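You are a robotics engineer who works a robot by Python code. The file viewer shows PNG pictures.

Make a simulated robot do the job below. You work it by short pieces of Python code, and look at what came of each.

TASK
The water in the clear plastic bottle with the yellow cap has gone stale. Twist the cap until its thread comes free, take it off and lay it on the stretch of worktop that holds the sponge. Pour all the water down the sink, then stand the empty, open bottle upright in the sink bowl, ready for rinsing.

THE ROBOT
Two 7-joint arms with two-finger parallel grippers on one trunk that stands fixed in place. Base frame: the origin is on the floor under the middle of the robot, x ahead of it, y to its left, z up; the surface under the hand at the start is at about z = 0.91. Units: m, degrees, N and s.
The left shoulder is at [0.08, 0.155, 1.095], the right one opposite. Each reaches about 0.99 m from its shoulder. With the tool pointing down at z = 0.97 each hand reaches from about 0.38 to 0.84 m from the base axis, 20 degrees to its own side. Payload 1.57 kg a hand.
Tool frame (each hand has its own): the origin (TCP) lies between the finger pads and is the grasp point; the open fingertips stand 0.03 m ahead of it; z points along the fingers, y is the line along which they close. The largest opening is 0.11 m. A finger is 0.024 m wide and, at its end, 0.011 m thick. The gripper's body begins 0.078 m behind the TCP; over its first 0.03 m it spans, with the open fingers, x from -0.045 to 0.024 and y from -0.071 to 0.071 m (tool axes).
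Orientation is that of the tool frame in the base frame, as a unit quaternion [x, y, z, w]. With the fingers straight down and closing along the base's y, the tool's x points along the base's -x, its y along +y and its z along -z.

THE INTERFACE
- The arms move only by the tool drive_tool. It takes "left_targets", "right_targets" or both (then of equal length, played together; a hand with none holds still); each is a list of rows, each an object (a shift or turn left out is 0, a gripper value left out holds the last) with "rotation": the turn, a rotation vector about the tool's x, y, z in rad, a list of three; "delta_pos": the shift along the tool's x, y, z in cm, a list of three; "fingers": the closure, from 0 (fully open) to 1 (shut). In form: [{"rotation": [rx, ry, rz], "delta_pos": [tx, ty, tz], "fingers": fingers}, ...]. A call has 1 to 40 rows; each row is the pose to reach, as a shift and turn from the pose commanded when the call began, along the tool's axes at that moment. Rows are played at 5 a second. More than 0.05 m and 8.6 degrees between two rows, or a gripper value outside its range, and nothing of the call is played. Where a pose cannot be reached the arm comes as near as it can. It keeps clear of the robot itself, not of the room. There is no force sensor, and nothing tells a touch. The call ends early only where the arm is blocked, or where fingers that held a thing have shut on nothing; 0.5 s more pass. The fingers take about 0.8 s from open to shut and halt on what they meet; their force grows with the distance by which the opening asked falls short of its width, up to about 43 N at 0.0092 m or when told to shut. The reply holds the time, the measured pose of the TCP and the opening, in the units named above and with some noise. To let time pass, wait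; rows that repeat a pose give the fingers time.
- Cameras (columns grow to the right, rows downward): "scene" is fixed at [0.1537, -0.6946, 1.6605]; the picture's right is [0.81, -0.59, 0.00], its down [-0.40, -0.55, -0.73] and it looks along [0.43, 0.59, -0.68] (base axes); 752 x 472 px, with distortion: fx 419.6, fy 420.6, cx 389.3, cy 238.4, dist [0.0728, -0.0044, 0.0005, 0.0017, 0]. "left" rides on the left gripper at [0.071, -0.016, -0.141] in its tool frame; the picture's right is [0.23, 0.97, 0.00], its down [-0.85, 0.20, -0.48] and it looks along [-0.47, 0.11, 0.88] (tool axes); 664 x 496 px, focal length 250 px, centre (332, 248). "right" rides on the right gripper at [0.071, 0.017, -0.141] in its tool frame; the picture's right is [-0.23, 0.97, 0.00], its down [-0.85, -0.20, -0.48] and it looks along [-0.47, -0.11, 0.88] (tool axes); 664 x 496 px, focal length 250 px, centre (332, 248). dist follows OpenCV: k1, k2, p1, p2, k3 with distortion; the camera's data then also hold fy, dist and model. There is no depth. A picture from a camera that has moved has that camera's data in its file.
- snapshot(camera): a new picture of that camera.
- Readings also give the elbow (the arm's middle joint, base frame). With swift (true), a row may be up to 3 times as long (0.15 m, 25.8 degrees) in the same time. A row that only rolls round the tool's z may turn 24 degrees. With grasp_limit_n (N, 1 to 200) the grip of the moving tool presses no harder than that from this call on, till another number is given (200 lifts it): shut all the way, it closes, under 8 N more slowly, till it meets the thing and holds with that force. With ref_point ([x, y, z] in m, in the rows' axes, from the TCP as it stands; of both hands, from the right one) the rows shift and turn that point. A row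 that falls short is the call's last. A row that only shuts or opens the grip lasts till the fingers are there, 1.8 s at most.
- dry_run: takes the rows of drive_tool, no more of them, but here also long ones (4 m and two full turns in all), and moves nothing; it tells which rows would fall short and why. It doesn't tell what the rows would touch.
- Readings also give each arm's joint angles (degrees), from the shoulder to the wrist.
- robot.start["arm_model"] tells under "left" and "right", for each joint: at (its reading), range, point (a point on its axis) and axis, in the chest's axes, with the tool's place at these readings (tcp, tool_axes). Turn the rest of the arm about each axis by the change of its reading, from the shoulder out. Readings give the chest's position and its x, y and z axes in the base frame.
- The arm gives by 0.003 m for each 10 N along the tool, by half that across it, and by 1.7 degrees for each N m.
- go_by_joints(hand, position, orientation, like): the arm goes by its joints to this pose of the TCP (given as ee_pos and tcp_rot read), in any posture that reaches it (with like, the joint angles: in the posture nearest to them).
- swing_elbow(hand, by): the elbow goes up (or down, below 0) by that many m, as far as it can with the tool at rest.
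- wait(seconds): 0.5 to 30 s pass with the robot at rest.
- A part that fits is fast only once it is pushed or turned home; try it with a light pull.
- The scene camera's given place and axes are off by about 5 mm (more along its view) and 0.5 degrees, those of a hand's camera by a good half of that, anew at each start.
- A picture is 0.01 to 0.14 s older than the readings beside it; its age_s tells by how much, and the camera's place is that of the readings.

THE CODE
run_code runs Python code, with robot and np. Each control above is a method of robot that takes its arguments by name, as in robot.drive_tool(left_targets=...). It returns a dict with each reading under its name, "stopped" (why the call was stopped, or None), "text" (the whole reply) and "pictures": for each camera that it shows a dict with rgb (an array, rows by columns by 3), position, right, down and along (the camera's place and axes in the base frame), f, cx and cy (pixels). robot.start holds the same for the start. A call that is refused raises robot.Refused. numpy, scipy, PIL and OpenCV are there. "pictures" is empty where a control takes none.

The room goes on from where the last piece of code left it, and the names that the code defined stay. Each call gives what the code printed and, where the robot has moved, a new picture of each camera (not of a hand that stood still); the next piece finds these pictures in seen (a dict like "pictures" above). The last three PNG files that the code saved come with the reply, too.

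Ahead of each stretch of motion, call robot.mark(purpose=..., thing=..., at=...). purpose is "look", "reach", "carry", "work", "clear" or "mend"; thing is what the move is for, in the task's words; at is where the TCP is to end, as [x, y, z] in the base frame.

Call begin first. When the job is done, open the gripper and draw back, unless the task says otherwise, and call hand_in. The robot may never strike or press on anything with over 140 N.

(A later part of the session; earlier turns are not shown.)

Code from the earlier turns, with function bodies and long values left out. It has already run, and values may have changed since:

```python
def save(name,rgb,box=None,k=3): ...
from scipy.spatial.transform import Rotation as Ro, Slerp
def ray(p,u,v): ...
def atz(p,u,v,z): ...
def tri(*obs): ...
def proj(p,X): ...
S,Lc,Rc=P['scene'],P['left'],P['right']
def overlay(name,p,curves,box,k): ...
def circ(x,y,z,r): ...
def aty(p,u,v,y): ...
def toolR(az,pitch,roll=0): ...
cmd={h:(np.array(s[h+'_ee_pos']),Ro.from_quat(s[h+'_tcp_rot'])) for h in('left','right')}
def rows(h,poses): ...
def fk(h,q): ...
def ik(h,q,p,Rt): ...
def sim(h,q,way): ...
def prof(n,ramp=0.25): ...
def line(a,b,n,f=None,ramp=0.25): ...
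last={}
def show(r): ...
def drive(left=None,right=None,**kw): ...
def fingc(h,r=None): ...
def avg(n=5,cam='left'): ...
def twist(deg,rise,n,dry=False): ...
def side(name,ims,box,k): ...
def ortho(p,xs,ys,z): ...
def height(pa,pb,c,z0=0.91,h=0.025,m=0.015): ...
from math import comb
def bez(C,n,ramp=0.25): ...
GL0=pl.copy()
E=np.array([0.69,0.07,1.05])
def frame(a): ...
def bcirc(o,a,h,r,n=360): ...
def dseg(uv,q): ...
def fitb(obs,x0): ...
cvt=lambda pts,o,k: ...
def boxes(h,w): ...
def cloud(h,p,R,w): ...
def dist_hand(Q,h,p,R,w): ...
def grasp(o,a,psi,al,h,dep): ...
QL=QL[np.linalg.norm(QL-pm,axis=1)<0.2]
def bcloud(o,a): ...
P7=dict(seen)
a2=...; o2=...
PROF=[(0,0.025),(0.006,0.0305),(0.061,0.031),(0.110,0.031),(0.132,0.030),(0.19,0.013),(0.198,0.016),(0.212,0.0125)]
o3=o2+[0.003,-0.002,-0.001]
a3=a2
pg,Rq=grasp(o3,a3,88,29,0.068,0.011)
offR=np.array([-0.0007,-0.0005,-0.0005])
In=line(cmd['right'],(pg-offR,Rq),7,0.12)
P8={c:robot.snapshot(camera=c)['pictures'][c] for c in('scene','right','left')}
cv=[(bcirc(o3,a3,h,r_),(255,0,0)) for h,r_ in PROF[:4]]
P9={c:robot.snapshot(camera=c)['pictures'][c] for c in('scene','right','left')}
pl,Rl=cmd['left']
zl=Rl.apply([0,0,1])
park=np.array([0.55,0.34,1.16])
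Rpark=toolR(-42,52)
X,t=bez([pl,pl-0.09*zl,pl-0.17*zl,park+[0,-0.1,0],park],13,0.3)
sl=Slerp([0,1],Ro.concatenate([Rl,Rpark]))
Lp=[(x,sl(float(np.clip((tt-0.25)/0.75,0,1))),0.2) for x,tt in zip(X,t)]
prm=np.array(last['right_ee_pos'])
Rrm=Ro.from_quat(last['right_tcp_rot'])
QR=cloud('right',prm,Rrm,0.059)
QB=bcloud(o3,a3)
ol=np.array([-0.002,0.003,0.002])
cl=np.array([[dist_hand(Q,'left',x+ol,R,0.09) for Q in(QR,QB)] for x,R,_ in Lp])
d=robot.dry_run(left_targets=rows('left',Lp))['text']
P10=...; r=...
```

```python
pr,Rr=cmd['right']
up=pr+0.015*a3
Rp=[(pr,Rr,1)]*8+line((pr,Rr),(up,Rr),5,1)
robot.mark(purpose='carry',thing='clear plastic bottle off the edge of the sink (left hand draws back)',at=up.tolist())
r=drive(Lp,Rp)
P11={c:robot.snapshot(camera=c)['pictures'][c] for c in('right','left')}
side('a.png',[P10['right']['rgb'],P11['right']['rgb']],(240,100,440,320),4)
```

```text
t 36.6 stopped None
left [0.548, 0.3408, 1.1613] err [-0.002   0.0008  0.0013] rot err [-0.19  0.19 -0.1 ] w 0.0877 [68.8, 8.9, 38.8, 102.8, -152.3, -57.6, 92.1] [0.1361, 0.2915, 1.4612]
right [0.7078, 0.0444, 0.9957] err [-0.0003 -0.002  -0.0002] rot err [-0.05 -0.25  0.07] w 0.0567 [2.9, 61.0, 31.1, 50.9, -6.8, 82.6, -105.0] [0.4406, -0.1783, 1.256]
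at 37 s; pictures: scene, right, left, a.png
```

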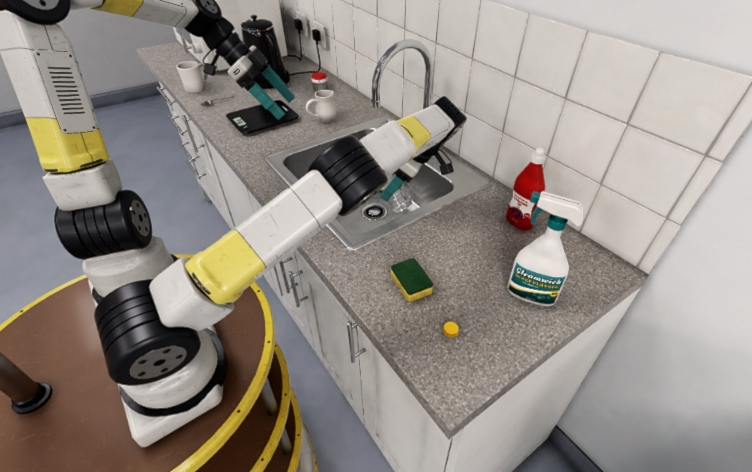

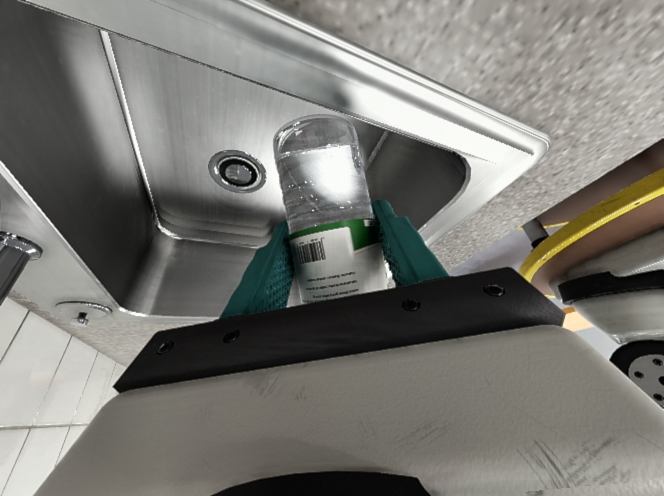

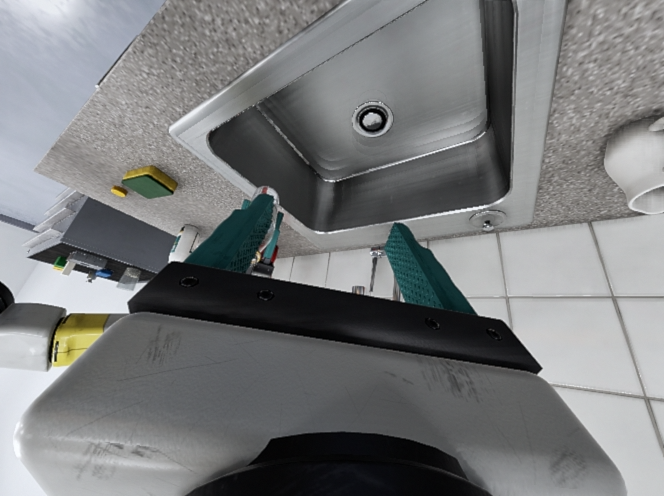

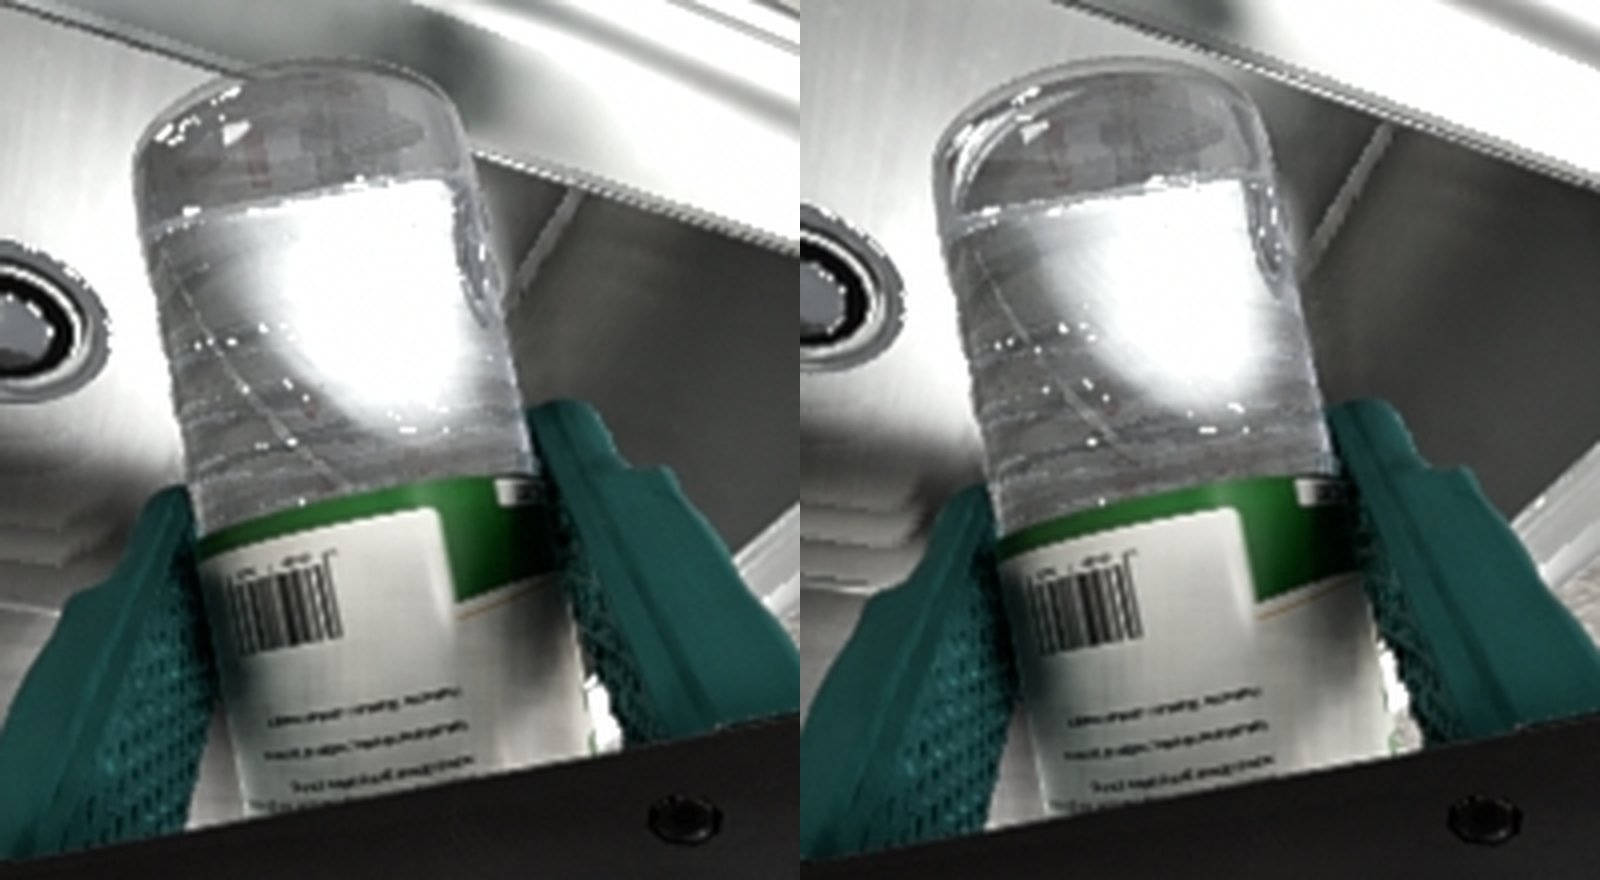

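```python
from scipy.interpolate import PchipInterpolator as PC
AL=29;HG=0.068;DEP=0.011
bt=np.array([-np.cos(np.radians(AL)),0,-np.sin(np.radians(AL))]);ot=np.array([0,0,DEP])-HG*bt
def pose(k):
    th,ph=np.radians(k[:2]);ax=np.array([np.sin(th)*np.cos(ph),np.sin(th)*np.sin(ph),np.cos(th)])
    return grasp(np.array(k[3:]),ax,k[2],AL,0,DEP)
def sinkd(Q):
    ins=np.minimum.reduce([Q[:,0]-0.56,0.922-Q[:,0],Q[:,1]-0.012,0.462-Q[:,1]]);up=Q[:,2]-0.915
    ins=np.where(Q[:,0]<0.41,0.41-Q[:,0],ins)
    return np.minimum(np.hypot(np.maximum(ins,0),np.maximum(up,0)),Q[:,2]-0.745)
ang=np.linspace(0,np.pi,15)
QT=np.vstack([np.linspace([0.787,0.24,1.113],[0.787,0.24,1.17],6),np.stack([0.881-0.094*np.cos(ang),0.24+0*ang,1.17+0.094*np.sin(ang)],1),np.linspace([0.975,0.238,0.91],[0.975,0.238,1.17],14),np.linspace([0.975,0.185,0.95],[0.975,0.185,1.06],8)])
def check(path,q):
    QLh=cloud('left',*cmd['left'],0.09)[::3]
    for x,R,f in path:
        w=max(0.059,0.11*(1-f));q,e=ik('right',q,x,R);pts=fk('right',q)[2]
        ob,ab=x+R.apply(ot),R.apply(bt);Qb=bcloud(ob,ab);fa=np.linspace(pts[4],pts[5],15)
        print('tilt %3.0f'%np.degrees(np.arccos(min(1,ab[2]))),'mouth',np.round(ob+0.212*ab,3),'sink: b %.3f h %.3f fa %.3f'%(sinkd(Qb).min(),sinkd(cloud('right',x,R,w)).min(),sinkd(fa).min()-0.045),
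          'tap: b %.3f h %.3f'%(np.linalg.norm(Qb[:,None]-QT,axis=2).min()-0.012,dist_hand(QT,'right',x,R,w)-0.012),'L %.2f'%dist_hand(QLh,'right',x,R,w),np.round(q),np.round(pts[3],2),round(e,3))
    return q
def steps(h,path):
    Ps=[cmd[h]]+path
    return max(np.linalg.norm(b[0]-a[0]) for a,b in zip(Ps,Ps[1:])),max(np.degrees((a[1].inv()*b[1]).magnitude()) for a,b in zip(Ps,Ps[1:]))
pr,Rr=cmd['right'];g0=pr+Rr.apply([0,0,DEP])
K=np.array([[np.degrees(np.arccos(a3[2])),np.degrees(np.arctan2(a3[1],a3[0])),88,*g0],[58,123,60,0.765,0.095,0.982],[82,123,45,0.787,0.112,0.968],[110,129,44,0.795,0.128,0.975],[135,138,50,0.795,0.143,0.99]])
sp=PC([-1,0,6,11,19,25,26],np.vstack([K[0],K,K[-1]]))
Pour=[(*pose(sp(i)),1) for i in range(1,26)]
qP=check(Pour,last['right_joint angles']);print(steps('right',Pour))
print(robot.dry_run(right_targets=rows('right',Pour))['text'])
```

```text
tilt  32 mouth [0.665 0.117 1.108] sink: b 0.010 h 0.051 fa 0.249 tap: b 0.148 h 0.160 L 0.29 [   2.   62.   30.   50.   -7.   81. -104.] [ 0.44 -0.17  1.25] 0.0
tilt  36 mouth [0.67  0.13  1.102] sink: b 0.014 h 0.053 fa 0.255 tap: b 0.136 h 0.154 L 0.28 [   1.   59.   29.   54.   -8.   74. -100.] [ 0.43 -0.17  1.27] 0.0
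tilt  41 mouth [0.678 0.148 1.094] sink: b 0.019 h 0.056 fa 0.260 tap: b 0.120 h 0.146 L 0.27 [ -0.  55.  27.  60. -10.  65. -96.] [ 0.42 -0.17  1.29] 0.0
tilt  47 mouth [0.686 0.167 1.083] sink: b 0.024 h 0.062 fa 0.261 tap: b 0.104 h 0.135 L 0.26 [ -3.  52.  24.  66. -13.  54. -89.] [ 0.41 -0.16  1.31] 0.0
tilt  53 mouth [0.694 0.185 1.07 ] sink: b 0.030 h 0.068 fa 0.258 tap: b 0.092 h 0.124 L 0.25 [ -7.  50.  19.  72. -17.  44. -82.] [ 0.4  -0.14  1.33] 0.0
tilt  58 mouth [0.698 0.197 1.058] sink: b 0.035 h 0.072 fa 0.251 tap: b 0.088 h 0.114 L 0.23 [-11.  48.  14.  76. -21.  37. -76.] [ 0.39 -0.12  1.34] 0.0
tilt  63 mouth [0.701 0.207 1.046] sink: b 0.037 h 0.074 fa 0.243 tap: b 0.089 h 0.106 L 0.21 [-17.  47.   8.  79. -26.  30. -69.] [ 0.38 -0.1   1.35] 0.0
tilt  68 mouth [0.704 0.215 1.031] sink: b 0.039 h 0.075 fa 0.231 tap: b 0.094 h 0.100 L 0.19 [-24.  46.  -1.  83. -31.  23. -60.] [ 0.36 -0.07  1.35] 0.0
tilt  73 mouth [0.706 0.222 1.015] sink: b 0.040 h 0.076 fa 0.215 tap: b 0.102 h 0.094 L 0.17 [-33.  48. -13.  85. -36.  16. -50.] [ 0.35 -0.03  1.35] 0.0
tilt  78 mouth [0.708 0.227 1.   ] sink: b 0.042 h 0.076 fa 0.197 tap: b 0.111 h 0.088 L 0.15 [-42.  50. -24.  87. -39.  11. -42.] [0.33 0.01 1.35] 0.0
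tilt  82 mouth [0.709 0.232 0.988] sink: b 0.044 h 0.077 fa 0.184 tap: b 0.117 h 0.083 L 0.14 [-48.  54. -33.  88. -40.   8. -37.] [0.32 0.04 1.34] 0.0
tilt  86 mouth [0.71  0.235 0.978] sink: b 0.048 h 0.077 fa 0.176 tap: b 0.120 h 0.078 L 0.12 [-53.  57. -39.  88. -40.   7. -35.] [0.31 0.07 1.32] 0.0
tilt  90 mouth [0.711 0.237 0.97 ] sink: b 0.052 h 0.078 fa 0.168 tap: b 0.122 h 0.075 L 0.11 [-56.  60. -44.  88. -40.   6. -33.] [0.3  0.09 1.31] 0.0
tilt  93 mouth [0.711 0.237 0.962] sink: b 0.055 h 0.078 fa 0.160 tap: b 0.124 h 0.073 L 0.09 [-60.  63. -48.  88. -40.   4. -32.] [0.29 0.11 1.3 ] 0.0
tilt  96 mouth [0.711 0.238 0.954] sink: b 0.059 h 0.079 fa 0.152 tap: b 0.126 h 0.073 L 0.08 [-62.  66. -53.  88. -40.   3. -30.] [0.28 0.13 1.28] 0.0
tilt 100 mouth [0.71  0.237 0.947] sink: b 0.063 h 0.080 fa 0.144 tap: b 0.128 h 0.073 L 0.08 [-65.  69. -57.  89. -40.   1. -29.] [0.27 0.14 1.27] 0.0
tilt 103 mouth [0.71  0.236 0.94 ] sink: b 0.068 h 0.081 fa 0.136 tap: b 0.129 h 0.074 L 0.07 [-67.  73. -61.  89. -39.  -0. -28.] [0.26 0.16 1.25] 0.0
tilt 106 mouth [0.71  0.235 0.933] sink: b 0.073 h 0.082 fa 0.128 tap: b 0.130 h 0.076 L 0.07 [-69.  76. -65.  90. -38.  -2. -28.] [0.25 0.18 1.23] 0.0
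tilt 110 mouth [0.71  0.233 0.926] sink: b 0.079 h 0.084 fa 0.118 tap: b 0.131 h 0.077 L 0.08 [-71.  81. -69.  90. -37.  -4. -27.] [0.24 0.19 1.2 ] 0.0
tilt 115 mouth [0.71  0.23  0.917] sink: b 0.086 h 0.086 fa 0.108 tap: b 0.130 h 0.078 L 0.08 [-73.  86. -73.  90. -35.  -5. -26.] [0.23 0.2  1.17] 0.0
tilt 120 mouth [0.711 0.226 0.908] sink: b 0.096 h 0.079 fa 0.096 tap: b 0.127 h 0.077 L 0.09 [-75.  91. -78.  91. -34.  -6. -26.] [0.22 0.21 1.14] 0.0
tilt 125 mouth [0.713 0.221 0.9  ] sink: b 0.106 h 0.071 fa 0.085 tap: b 0.122 h 0.077 L 0.10 [-76.  96. -82.  91. -33.  -7. -26.] [0.21 0.22 1.11] 0.0
tilt 130 mouth [0.716 0.216 0.894] sink: b 0.112 h 0.062 fa 0.074 tap: b 0.117 h 0.079 L 0.10 [-77. 101. -85.  91. -32.  -7. -26.] [0.2  0.22 1.08] 0.0
tilt 134 mouth [0.718 0.213 0.89 ] sink: b 0.115 h 0.056 fa 0.066 tap: b 0.112 h 0.081 L 0.10 [-77. 104. -88.  91. -31.  -7. -26.] [0.2  0.22 1.06] 0.0
tilt 135 mouth [0.719 0.211 0.888] sink: b 0.116 h 0.054 fa 0.063 tap: b 0.110 h 0.082 L 0.11 [-78. 105. -89.  91. -30.  -7. -26.] [0.2  0.22 1.05] 0.0
(np.float64(0.01590778748987261), np.float64(8.78648453813175))
every row is in reach
at 37 s; pictures: scene
```

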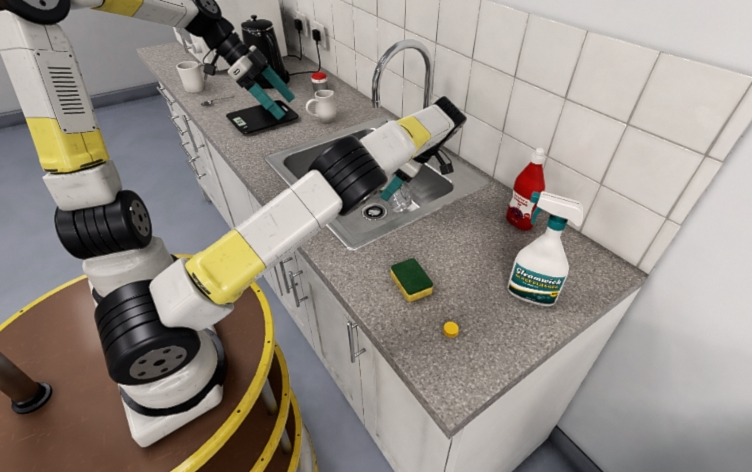

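```python
# replay of the left carry to judge the model
q=np.array([-29.9,46.8,14.0,100.3,-9.7,-17.8,-12.6])
X,t=bez([GL0,GL0+[0,0,0.06],GL0+[0.015,0.05,0.065],E+[-0.02,-0.2,0.01],E],19,0.3)
for x,tt in zip(X,t): q,e=ik('left',q,x,toolR(-55+22*tt,30))
print(np.round(q),[31.8,27.9,36.1,120.2,-44.3,-16.4,4.4])
q=np.array([31.3,27.8,35.6,120.5,-43.6,-16.9,4.2])
for x,R,_ in Lp: q,e=ik('left',q,x,R)
print(np.round(q),last['left_joint angles'])
def mk(K,T=(0,6,11,19,25)):
    K=np.array(K,float);sp=PC([T[0]-1,*T,T[-1]+1],np.vstack([K[0],K,K[-1]]));return [(*pose(sp(i)),1) for i in range(1,T[-1]+1)]
K0=K[0]
def km(th,ph,ps,m):
    t_,p_=np.radians([th,ph]);ax=np.array([np.sin(t_)*np.cos(p_),np.sin(t_)*np.sin(p_),np.cos(t_)]);return [th,ph,ps,*(np.array(m)-0.144*ax)]
for phs,my in(((135,145,155,165),0.16),((140,155,170,180),0.15),((145,165,180,195),0.14),((135,145,165,185),0.18)):
    Kx=[K0,km(58,phs[0],65,[0.70,my,1.058]),km(82,phs[1],52,[0.71,my+0.01,0.99]),km(110,phs[2],48,[0.715,my+0.01,0.93]),km(133,phs[3],54,[0.73,my,0.895])]
    q=last['right_joint angles'];print(phs)
    pa=mk(Kx)
    for i,(x,R,_) in enumerate(pa):
        q,e=ik('right',q,x,R)
        if i in(5,10,18,24): pts=fk('right',q)[2];print('  ',np.round(q),np.round(pts[3],2),np.round(pts[5],2),round(e,3))
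    print(steps('right',pa),robot.dry_run(right_targets=rows('right',pa))['text'])
```

```text
[ 32.  29.  36. 119. -44. -16.   4.] [31.8, 27.9, 36.1, 120.2, -44.3, -16.4, 4.4]
[  74.   11.   46.  102. -155.  -56.   95.] [68.8, 8.9, 38.8, 102.8, -152.3, -57.6, 92.1]
(135, 145, 155, 165)
   [ -5.  54.  22.  62. -20.  50. -97.] [ 0.42 -0.15  1.3 ] [0.72 0.01 1.22] 0.0
   [-16.  50.   5.  79. -37.  15. -86.] [ 0.39 -0.1   1.33] [0.67 0.03 1.16] 0.0
   [-50.  63. -47.  90. -23. -25. -83.] [0.33 0.07 1.29] [0.62 0.05 1.09] 0.0
   [-61.  79. -64.  94.  -1. -42. -98.] [0.3  0.15 1.21] [0.59 0.06 1.04] 0.0
(np.float64(0.017725915744585503), np.float64(7.015382150952558)) every row is in reach
(140, 155, 170, 180)
   [  -4.   57.   24.   58.  -20.   54. -103.] [ 0.42 -0.15  1.29] [ 0.73 -0.    1.22] 0.0
   [  -7.   54.   18.   73.  -33.   19. -105.] [ 0.41 -0.14  1.3 ] [0.69 0.02 1.16] 0.0
   [ -23.   54.  -10.   85.  -34.  -22. -110.] [ 0.39 -0.06  1.31] [0.65 0.02 1.09] 0.0
   [ -32.   58.  -23.   91.  -19.  -47. -132.] [ 0.39 -0.01  1.3 ] [0.62 0.02 1.04] 0.0
(np.float64(0.019099094487469), np.float64(6.958697217219342)) every row is in reach
(145, 165, 180, 195)
   [  -3.   59.   26.   54.  -20.   57. -110.] [ 0.43 -0.15  1.27] [ 0.75 -0.01  1.22] 0.0
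   [  -1.   59.   29.   66.  -29.   25. -124.] [ 0.43 -0.16  1.27] [0.72 0.01 1.16] 0.0
   [   2.   59.   28.   79.  -41.   -9. -135.] [ 0.43 -0.18  1.27] [0.68 0.   1.09] 0.0
   [   3.   61.   25.   85.  -50.  -32. -149.] [ 0.44 -0.18  1.25] [ 0.66 -0.01  1.04] 0.0
(np.float64(0.02048712447624023), np.float64(7.075477870185926)) every row is in reach
(135, 145, 165, 185)
   [ -7.  55.  22.  60. -20.  51. -95.] [ 0.42 -0.13  1.29] [0.72 0.03 1.22] 0.0
   [-18.  51.   4.  77. -37.  16. -84.] [ 0.39 -0.09  1.32] [0.67 0.05 1.16] 0.0
   [-42.  60. -36.  85. -33. -26. -87.] [0.36 0.04 1.3 ] [0.64 0.06 1.09] 0.0
   [ -47.   69.  -46.   87.  -22.  -53. -108.] [0.36 0.08 1.25] [0.63 0.04 1.04] 0.0
(np.float64(0.01966894532786206), np.float64(7.015382150952558)) every row is in reach
at 37 s; pictures: scene
```

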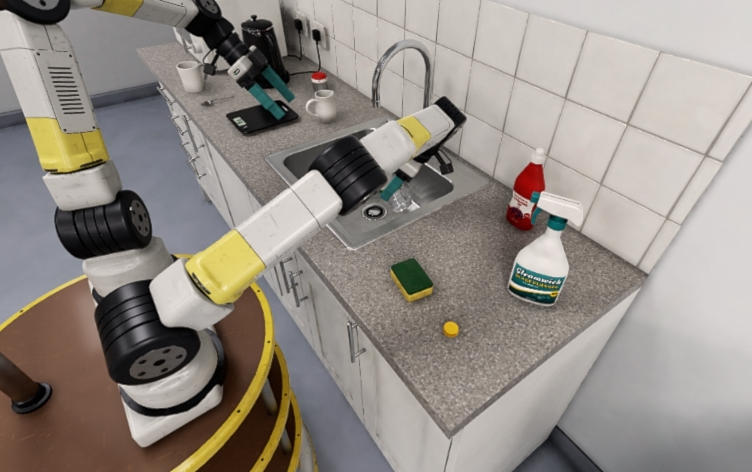

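```python
KP=[K0,km(58,143,66,[0.685,0.15,1.058]),km(82,160,54,[0.695,0.165,0.99]),km(110,173,49,[0.705,0.165,0.925]),km(132,184,55,[0.725,0.155,0.89])]
Pour=mk(KP,(0,5,10,18,24))
qP=check(Pour,last['right_joint angles']);print(steps('right',Pour))
print(robot.dry_run(right_targets=rows('right',Pour))['text'])
```

```text
tilt  33 mouth [0.665 0.116 1.107] sink: b 0.010 h 0.050 fa 0.250 tap: b 0.149 h 0.159 L 0.29 [   1.   62.   30.   48.   -8.   83. -105.] [ 0.44 -0.17  1.25] 0.0
tilt  38 mouth [0.67  0.126 1.099] sink: b 0.011 h 0.049 fa 0.258 tap: b 0.139 h 0.150 L 0.29 [  -0.   61.   29.   49.  -11.   78. -105.] [ 0.44 -0.16  1.26] 0.0
tilt  45 mouth [0.676 0.136 1.086] sink: b 0.015 h 0.048 fa 0.264 tap: b 0.129 h 0.139 L 0.29 [  -2.   59.   28.   52.  -14.   71. -105.] [ 0.43 -0.15  1.27] 0.0
tilt  52 mouth [0.682 0.144 1.072] sink: b 0.020 h 0.047 fa 0.264 tap: b 0.122 h 0.128 L 0.29 [  -3.   58.   26.   56.  -17.   63. -105.] [ 0.43 -0.15  1.28] 0.0
tilt  58 mouth [0.685 0.15  1.058] sink: b 0.026 h 0.049 fa 0.259 tap: b 0.120 h 0.119 L 0.29 [  -4.   56.   25.   59.  -20.   55. -106.] [ 0.42 -0.15  1.29] 0.0
tilt  63 mouth [0.687 0.154 1.045] sink: b 0.033 h 0.051 fa 0.252 tap: b 0.121 h 0.110 L 0.28 [  -4.   55.   25.   62.  -23.   48. -107.] [ 0.42 -0.15  1.29] 0.0
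tilt  68 mouth [0.69  0.158 1.03 ] sink: b 0.040 h 0.056 fa 0.241 tap: b 0.124 h 0.102 L 0.28 [  -5.   55.   24.   65.  -25.   41. -108.] [ 0.42 -0.15  1.29] 0.0
tilt  73 mouth [0.693 0.161 1.015] sink: b 0.049 h 0.062 fa 0.229 tap: b 0.112 h 0.094 L 0.27 [  -5.   55.   23.   67.  -28.   35. -110.] [ 0.42 -0.14  1.3 ] 0.0
tilt  78 mouth [0.695 0.164 1.002] sink: b 0.041 h 0.066 fa 0.216 tap: b 0.097 h 0.089 L 0.26 [  -5.   55.   23.   70.  -30.   28. -111.] [ 0.42 -0.14  1.3 ] 0.0
tilt  82 mouth [0.695 0.165 0.99 ] sink: b 0.037 h 0.069 fa 0.206 tap: b 0.087 h 0.085 L 0.25 [  -5.   55.   22.   72.  -32.   22. -112.] [ 0.42 -0.14  1.3 ] 0.0
tilt  86 mouth [0.695 0.166 0.98 ] sink: b 0.037 h 0.073 fa 0.196 tap: b 0.081 h 0.082 L 0.24 [  -6.   54.   20.   75.  -34.   17. -111.] [ 0.41 -0.14  1.3 ] 0.0
tilt  90 mouth [0.695 0.166 0.971] sink: b 0.037 h 0.074 fa 0.187 tap: b 0.075 h 0.081 L 0.24 [  -8.   53.   17.   77.  -36.   11. -111.] [ 0.41 -0.13  1.3 ] 0.0
tilt  93 mouth [0.696 0.167 0.963] sink: b 0.038 h 0.071 fa 0.178 tap: b 0.071 h 0.081 L 0.23 [  -9.   53.   14.   79.  -38.    6. -110.] [ 0.41 -0.13  1.31] 0.0
tilt  97 mouth [0.697 0.167 0.955] sink: b 0.040 h 0.069 fa 0.168 tap: b 0.067 h 0.082 L 0.23 [ -11.   53.   11.   80.  -39.    1. -110.] [ 0.41 -0.12  1.31] 0.0
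tilt 100 mouth [0.699 0.167 0.947] sink: b 0.042 h 0.067 fa 0.159 tap: b 0.063 h 0.083 L 0.23 [ -14.   53.    6.   82.  -39.   -5. -110.] [ 0.4  -0.11  1.31] 0.0
tilt 103 mouth [0.701 0.167 0.94 ] sink: b 0.046 h 0.065 fa 0.150 tap: b 0.060 h 0.084 L 0.23 [ -16.   53.    2.   83.  -38.  -10. -111.] [ 0.4  -0.09  1.31] 0.0
tilt 106 mouth [0.703 0.166 0.933] sink: b 0.050 h 0.063 fa 0.140 tap: b 0.059 h 0.084 L 0.23 [ -19.   53.   -2.   84.  -36.  -15. -112.] [ 0.4  -0.08  1.31] 0.0
tilt 110 mouth [0.705 0.165 0.925] sink: b 0.054 h 0.061 fa 0.130 tap: b 0.057 h 0.085 L 0.23 [ -20.   54.   -5.   85.  -35.  -20. -115.] [ 0.4  -0.07  1.31] 0.0
tilt 114 mouth [0.708 0.163 0.917] sink: b 0.059 h 0.059 fa 0.120 tap: b 0.058 h 0.085 L 0.23 [ -22.   54.   -8.   86.  -33.  -26. -118.] [ 0.4  -0.07  1.31] 0.0
tilt 119 mouth [0.711 0.16  0.909] sink: b 0.066 h 0.058 fa 0.109 tap: b 0.058 h 0.086 L 0.23 [ -24.   55.  -11.   87.  -30.  -31. -123.] [ 0.4  -0.05  1.31] 0.0
tilt 124 mouth [0.716 0.158 0.901] sink: b 0.072 h 0.056 fa 0.099 tap: b 0.060 h 0.088 L 0.23 [ -26.   56.  -13.   88.  -28.  -36. -127.] [ 0.39 -0.05  1.3 ] 0.0
tilt 128 mouth [0.72  0.156 0.895] sink: b 0.078 h 0.055 fa 0.089 tap: b 0.063 h 0.091 L 0.23 [ -27.   57.  -15.   89.  -26.  -41. -131.] [ 0.39 -0.04  1.3 ] 0.0
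tilt 131 mouth [0.724 0.155 0.891] sink: b 0.081 h 0.054 fa 0.082 tap: b 0.065 h 0.094 L 0.23 [ -28.   57.  -16.   90.  -25.  -44. -134.] [ 0.4  -0.03  1.3 ] 0.0
tilt 132 mouth [0.725 0.155 0.89 ] sink: b 0.083 h 0.053 fa 0.080 tap: b 0.066 h 0.094 L 0.23 [ -28.   58.  -16.   90.  -25.  -45. -135.] [ 0.4  -0.03  1.3 ] 0.0
(np.float64(0.020039103322475254), np.float64(8.317890792348987))
every row is in reach
at 37 s; pictures: scene
```

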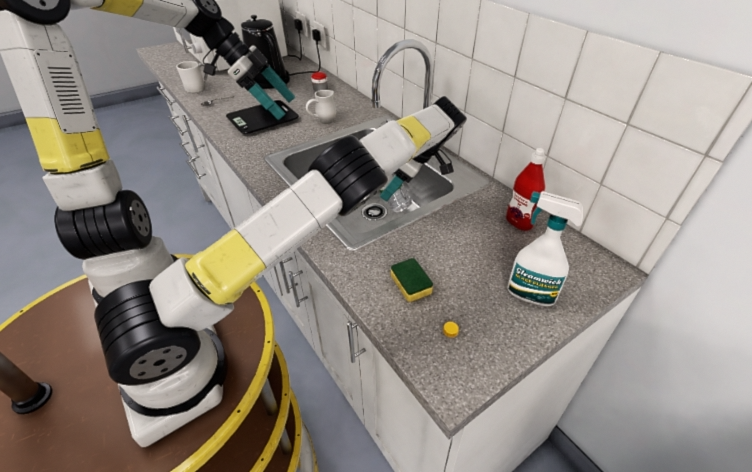

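```python
KP=[K0,km(58,143,66,[0.685,0.16,1.06]),km(80,159,55,[0.695,0.168,0.993]),km(108,173,49,[0.705,0.165,0.928]),km(132,184,55,[0.725,0.155,0.89])]
Pour=mk(KP,(0,6,11,25,32))
st=steps('right',Pour);d=robot.dry_run(right_targets=rows('right',Pour))['text'];print(st,d)
print(min(sinkd(bcloud(x+R.apply(ot),R.apply(bt))).min() for x,R,_ in Pour))
if st[1]<8.5 and d=='every row is in reach':
    robot.mark(purpose='work',thing='clear plastic bottle: pour the water down the sink',at=Pour[-1][0].tolist())
    r=drive(right=Pour)
    P12={c:robot.snapshot(camera=c)['pictures'][c] for c in('left','right','scene')}
    save('a.png',P12['left']['rgb'],(200,60,480,320),4)
    save('b.png',P12['scene']['rgb'],(290,80,490,240),5)
```

```text
(np.float64(0.017905346656926804), np.float64(6.897328178447416)) every row is in reach
0.00991692679435406
t 43.3 stopped None
left [0.5479, 0.3411, 1.1612] err [-0.0021  0.0011  0.0012] rot err [-0.19  0.19 -0.1 ] w 0.0877 [68.7, 9.0, 38.8, 102.7, -152.4, -57.5, 92.2] [0.1361, 0.2915, 1.4612]
right [0.8226, 0.1539, 0.9897] err [-0.0003 -0.0024  0.0011] rot err [ 0.06 -0.22 -0.07] w 0.0559 [-26.4, 56.5, -14.3, 91.7, -24.0, -45.9, -137.3] [0.3959, -0.0387, 1.3026]
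at 45 s; pictures: scene, right, a.png, b.png
```

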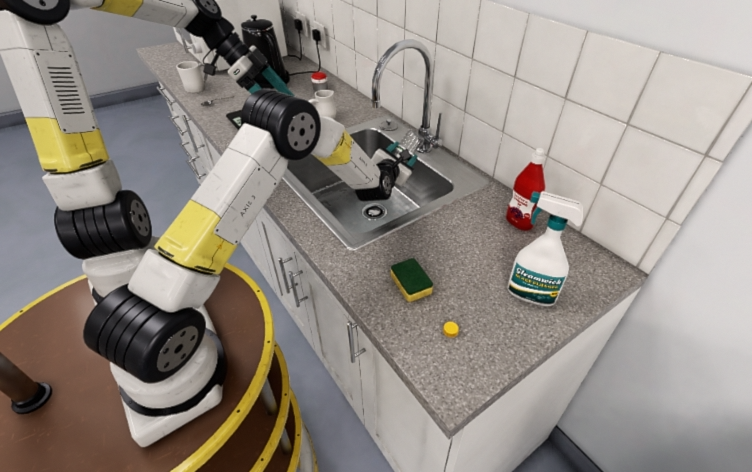

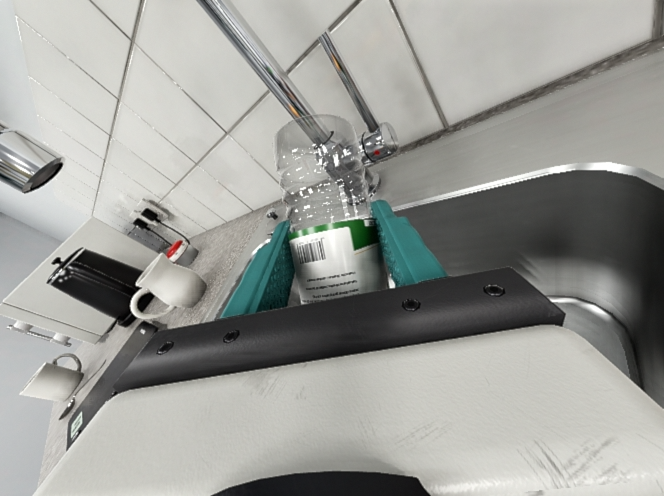

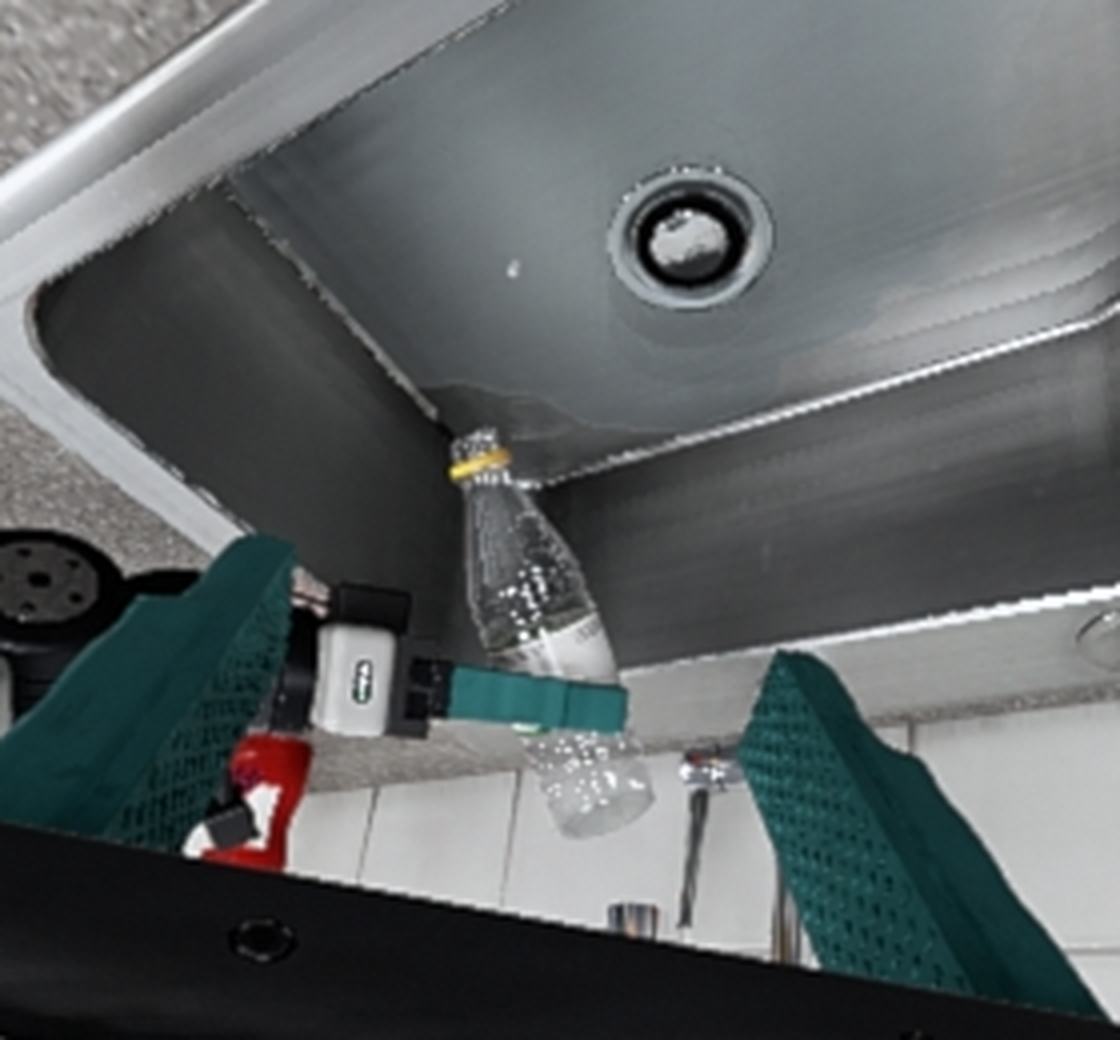

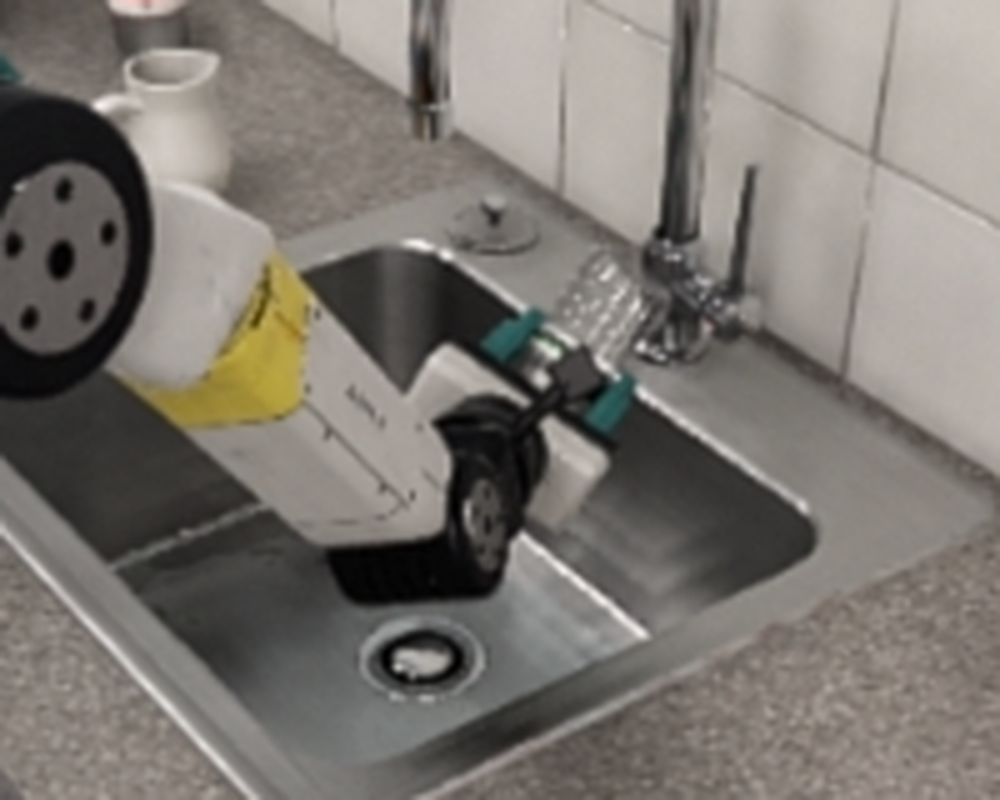

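```python
P13={c:robot.snapshot(camera=c)['pictures'][c] for c in('left','right','scene')}
save('a.png',P13['left']['rgb'],(280,90,410,280),6)
def rect(x0,x1,y0,y1,z): return np.vstack([np.linspace(a,b,30) for a,b in zip([(x0,y0,z),(x1,y0,z),(x1,y1,z),(x0,y1,z)],[(x1,y0,z),(x1,y1,z),(x0,y1,z),(x0,y0,z)])])
cv=[(rect(0.567,0.912,0.026,0.452,0.746),(255,0,0)),(rect(0.556,0.925,0.011,0.467,0.911),(0,255,0)),(circ(0.7715,0.24,0.744,0.043),(255,255,0))]
overlay('b.png',P11['left'],cv,(190,0,540,250),4)
overlay('c.png',P7['right'],cv,(80,60,470,310),4)
print('drain',tri((P11['left'],372.5,119.3),(P7['right'],240+176/5,100+339/5),(P11['right'],237,171),(Lc,230+446/4,130+429/4),(S,220+617/4-.5,20+767/4-.5)))
```

```text
drain (array([0.7719, 0.2401, 0.7387]), [0.0042, 0.0042, 0.0032, 0.002, 0.0039])
at 46 s; pictures: a.png, b.png, c.png
```

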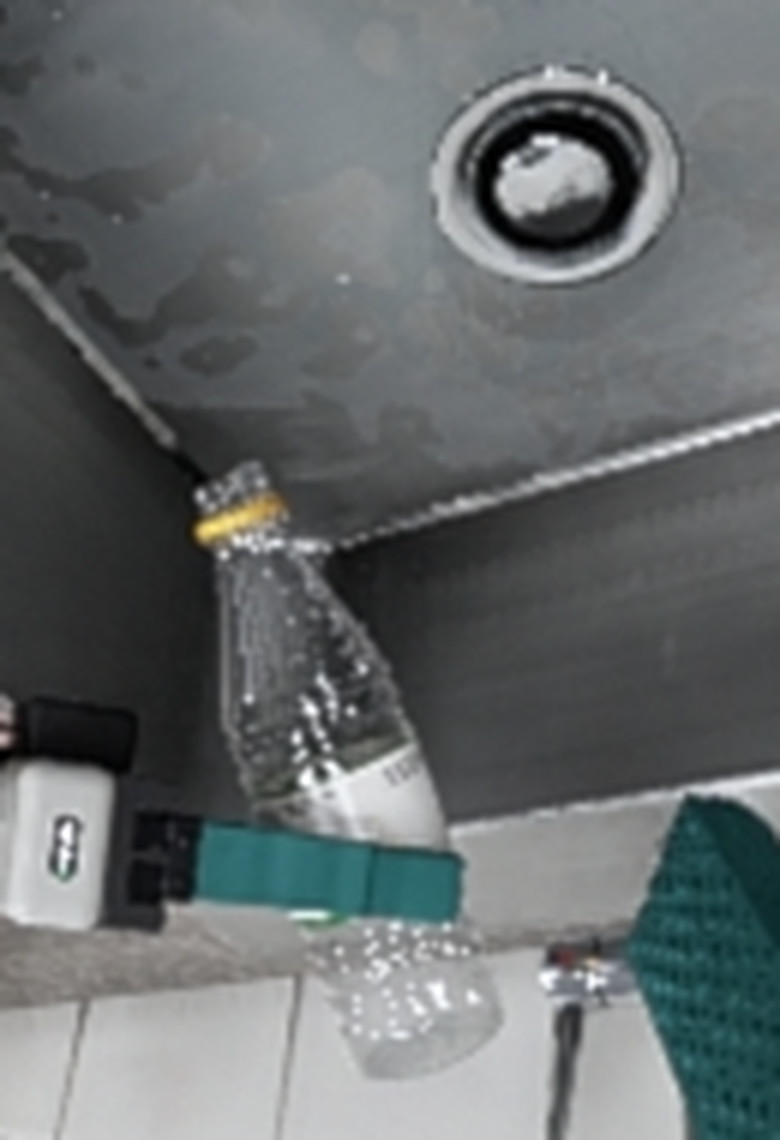

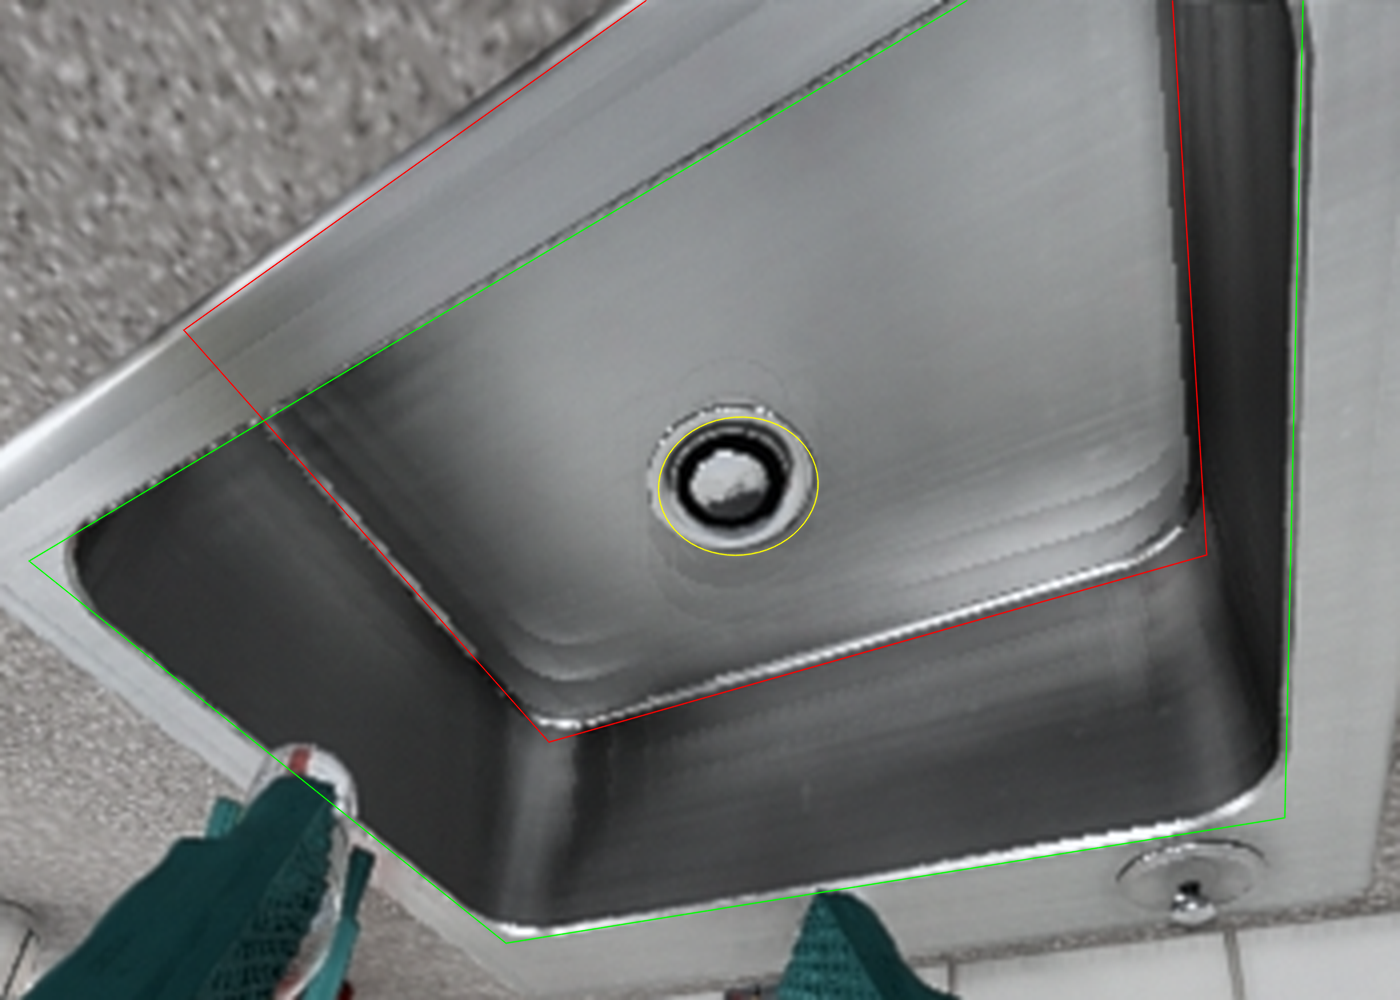

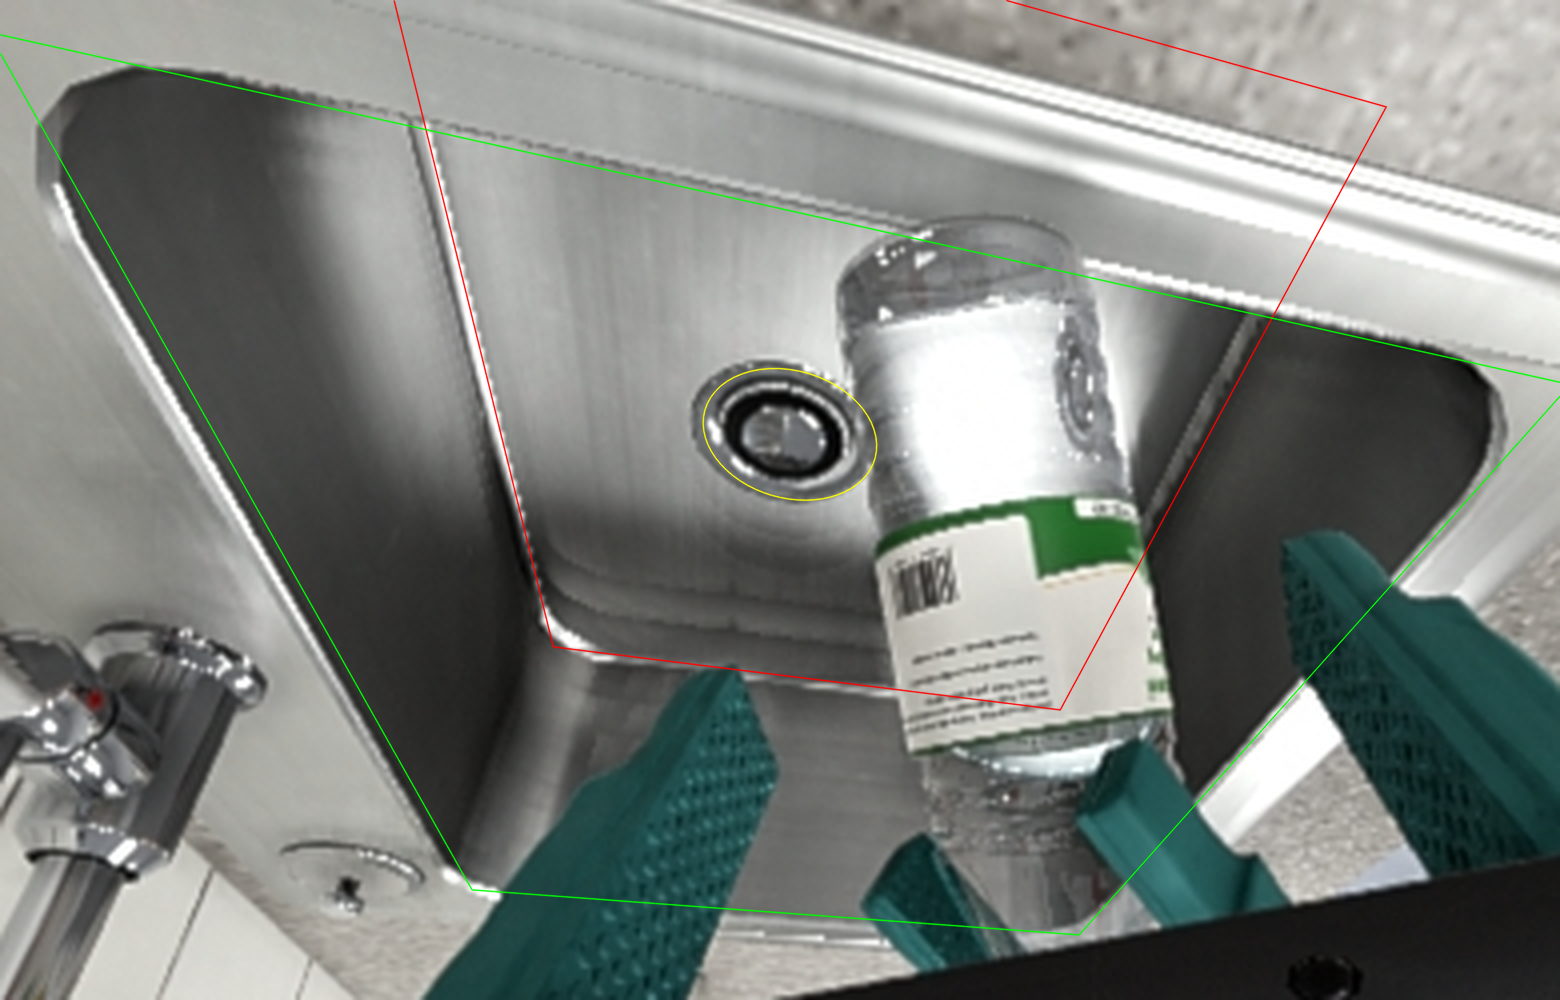

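```python
PL=np.array([0.85,0.16]);AZ=18
Rf=toolR(AZ,AL);gf=np.r_[PL,0.744+HG+0.016]
gs=cmd['right'][0]+cmd['right'][1].apply([0,0,DEP])
def back(ph1,ps1,ph2,n=26):
    Kb=np.array([KP[-1][:3],[70,ph1,ps1],[0.001,ph2,AZ+90-ph2]]);sp=PC([0,0.5,1],Kb)
    t=prof(n,0.15);Cn=np.array([gs,gs+[0,0,-0.01],[0.845,0.16,0.95],gf])
    out=[]
    for u in t:
        u=min(u,1);g=sum(comb(3,i)*u**i*(1-u)**(3-i)*Cn[i] for i in range(4));out.append((*pose([*sp(u),*g]),1))
    return out
for c in((130,15,100),(150,30,130),(165,25,160),(115,0,80),(150,45,110)):
    pa=back(*c);q=last['right_joint angles'];print(c,steps('right',pa))
    for i,(x,R,_) in enumerate(pa):
        q,e=ik('right',q,x,R)
        if i in(7,13,19,25): pts=fk('right',q)[2];print('  ',np.round(q),np.round(pts[3],2),np.round(pts[5],2),round(e,3),round(sinkd(np.linspace(pts[4],pts[5],30)).min()-0.045,3))
```

```text
(130, 15, 100) (np.float64(0.013737801317569562), np.float64(7.950184104409473))
   [ -23.   56.   -3.   90.   -5.  -33. -115.] [ 0.4  -0.06  1.3 ] [0.62 0.06 1.05] 0.0 0.102
   [ -24.   59.    2.   85.   27.  -31. -101.] [ 0.4  -0.04  1.28] [0.61 0.1  1.04] 0.0 0.096
   [-16.  65.  14.  79.  39. -31. -79.] [ 0.43 -0.07  1.24] [0.63 0.11 1.01] 0.0 0.075
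   [ -4.  75.  29.  77.  25. -34. -56.] [ 0.46 -0.12  1.17] [0.64 0.09 0.95] 0.0 0.038
(150, 30, 130) (np.float64(0.013683671823930248), np.float64(9.544506360102469))
   [ -19.   53.    1.   83.  -22.  -11. -115.] [ 0.4  -0.08  1.31] [0.65 0.05 1.11] 0.0 0.15
   [  -4.   60.   23.   77.  -12.   -2. -100.] [ 0.43 -0.15  1.27] [0.68 0.03 1.09] 0.0 0.127
   [  4.  70.  35.  81.   6. -22. -81.] [ 0.46 -0.18  1.2 ] [0.65 0.04 1.  ] 0.0 0.041
   [  2.  79.  40.  77.  26. -37. -68.] [ 0.47 -0.15  1.14] [0.64 0.09 0.95] 0.0 0.033
(165, 25, 160) (np.float64(0.01340215924857724), np.float64(10.835083016673535))
   [  -7.   55.   16.   81.  -49.   -8. -105.] [ 0.42 -0.13  1.29] [0.67 0.02 1.1 ] 0.0 0.144
   [  16.   76.   58.   71.  -46.   13. -102.] [ 0.46 -0.24  1.16] [ 0.71 -0.02  1.07] 0.0 0.107
   [ 16.  81.  51.  79. -21. -16. -76.] [ 0.46 -0.24  1.12] [ 0.67 -0.    0.97] 0.0 0.006
   [  2.  79.  41.  77.  26. -38. -69.] [ 0.47 -0.15  1.14] [0.64 0.09 0.95] 0.0 0.033
(115, 0, 80) (np.float64(0.013672053925986081), np.float64(9.352487485240287))
   [ -22.   61.    1.   91.    4.  -52. -115.] [ 0.41 -0.05  1.27] [0.6  0.07 1.  ] 0.0 0.05
   [ -24.   69.   14.   78.   44.  -60. -110.] [ 0.42 -0.02  1.23] [0.59 0.19 1.  ] 0.0 0.043
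   [-16.  73.  27.  70.  58. -53. -95.] [ 0.44 -0.05  1.2 ] [0.63 0.19 1.01] 0.0 0.073
   [ -1.  77.  35.  77.  26. -36. -63.] [ 0.47 -0.14  1.15] [0.64 0.09 0.95] 0.0 0.035
(150, 45, 110) (np.float64(0.014032777566400588), np.float64(11.24735642290534))
   [ -21.   53.    0.   80.  -23.   -2. -118.] [ 0.39 -0.07  1.32] [0.66 0.06 1.13] 0.0 0.172
   [ -11.   60.   15.   64.   -8.   22. -106.] [ 0.43 -0.11  1.27] [0.71 0.05 1.13] 0.0 0.176
   [ -0.  67.  27.  74.  13.  -4. -86.] [ 0.45 -0.16  1.22] [0.69 0.03 1.03] 0.0 0.072
   [  1.  79.  39.  77.  26. -37. -68.] [ 0.47 -0.15  1.14] [0.64 0.09 0.95] 0.0 0.033
at 46 s; pictures: none, as the robot has not moved
```

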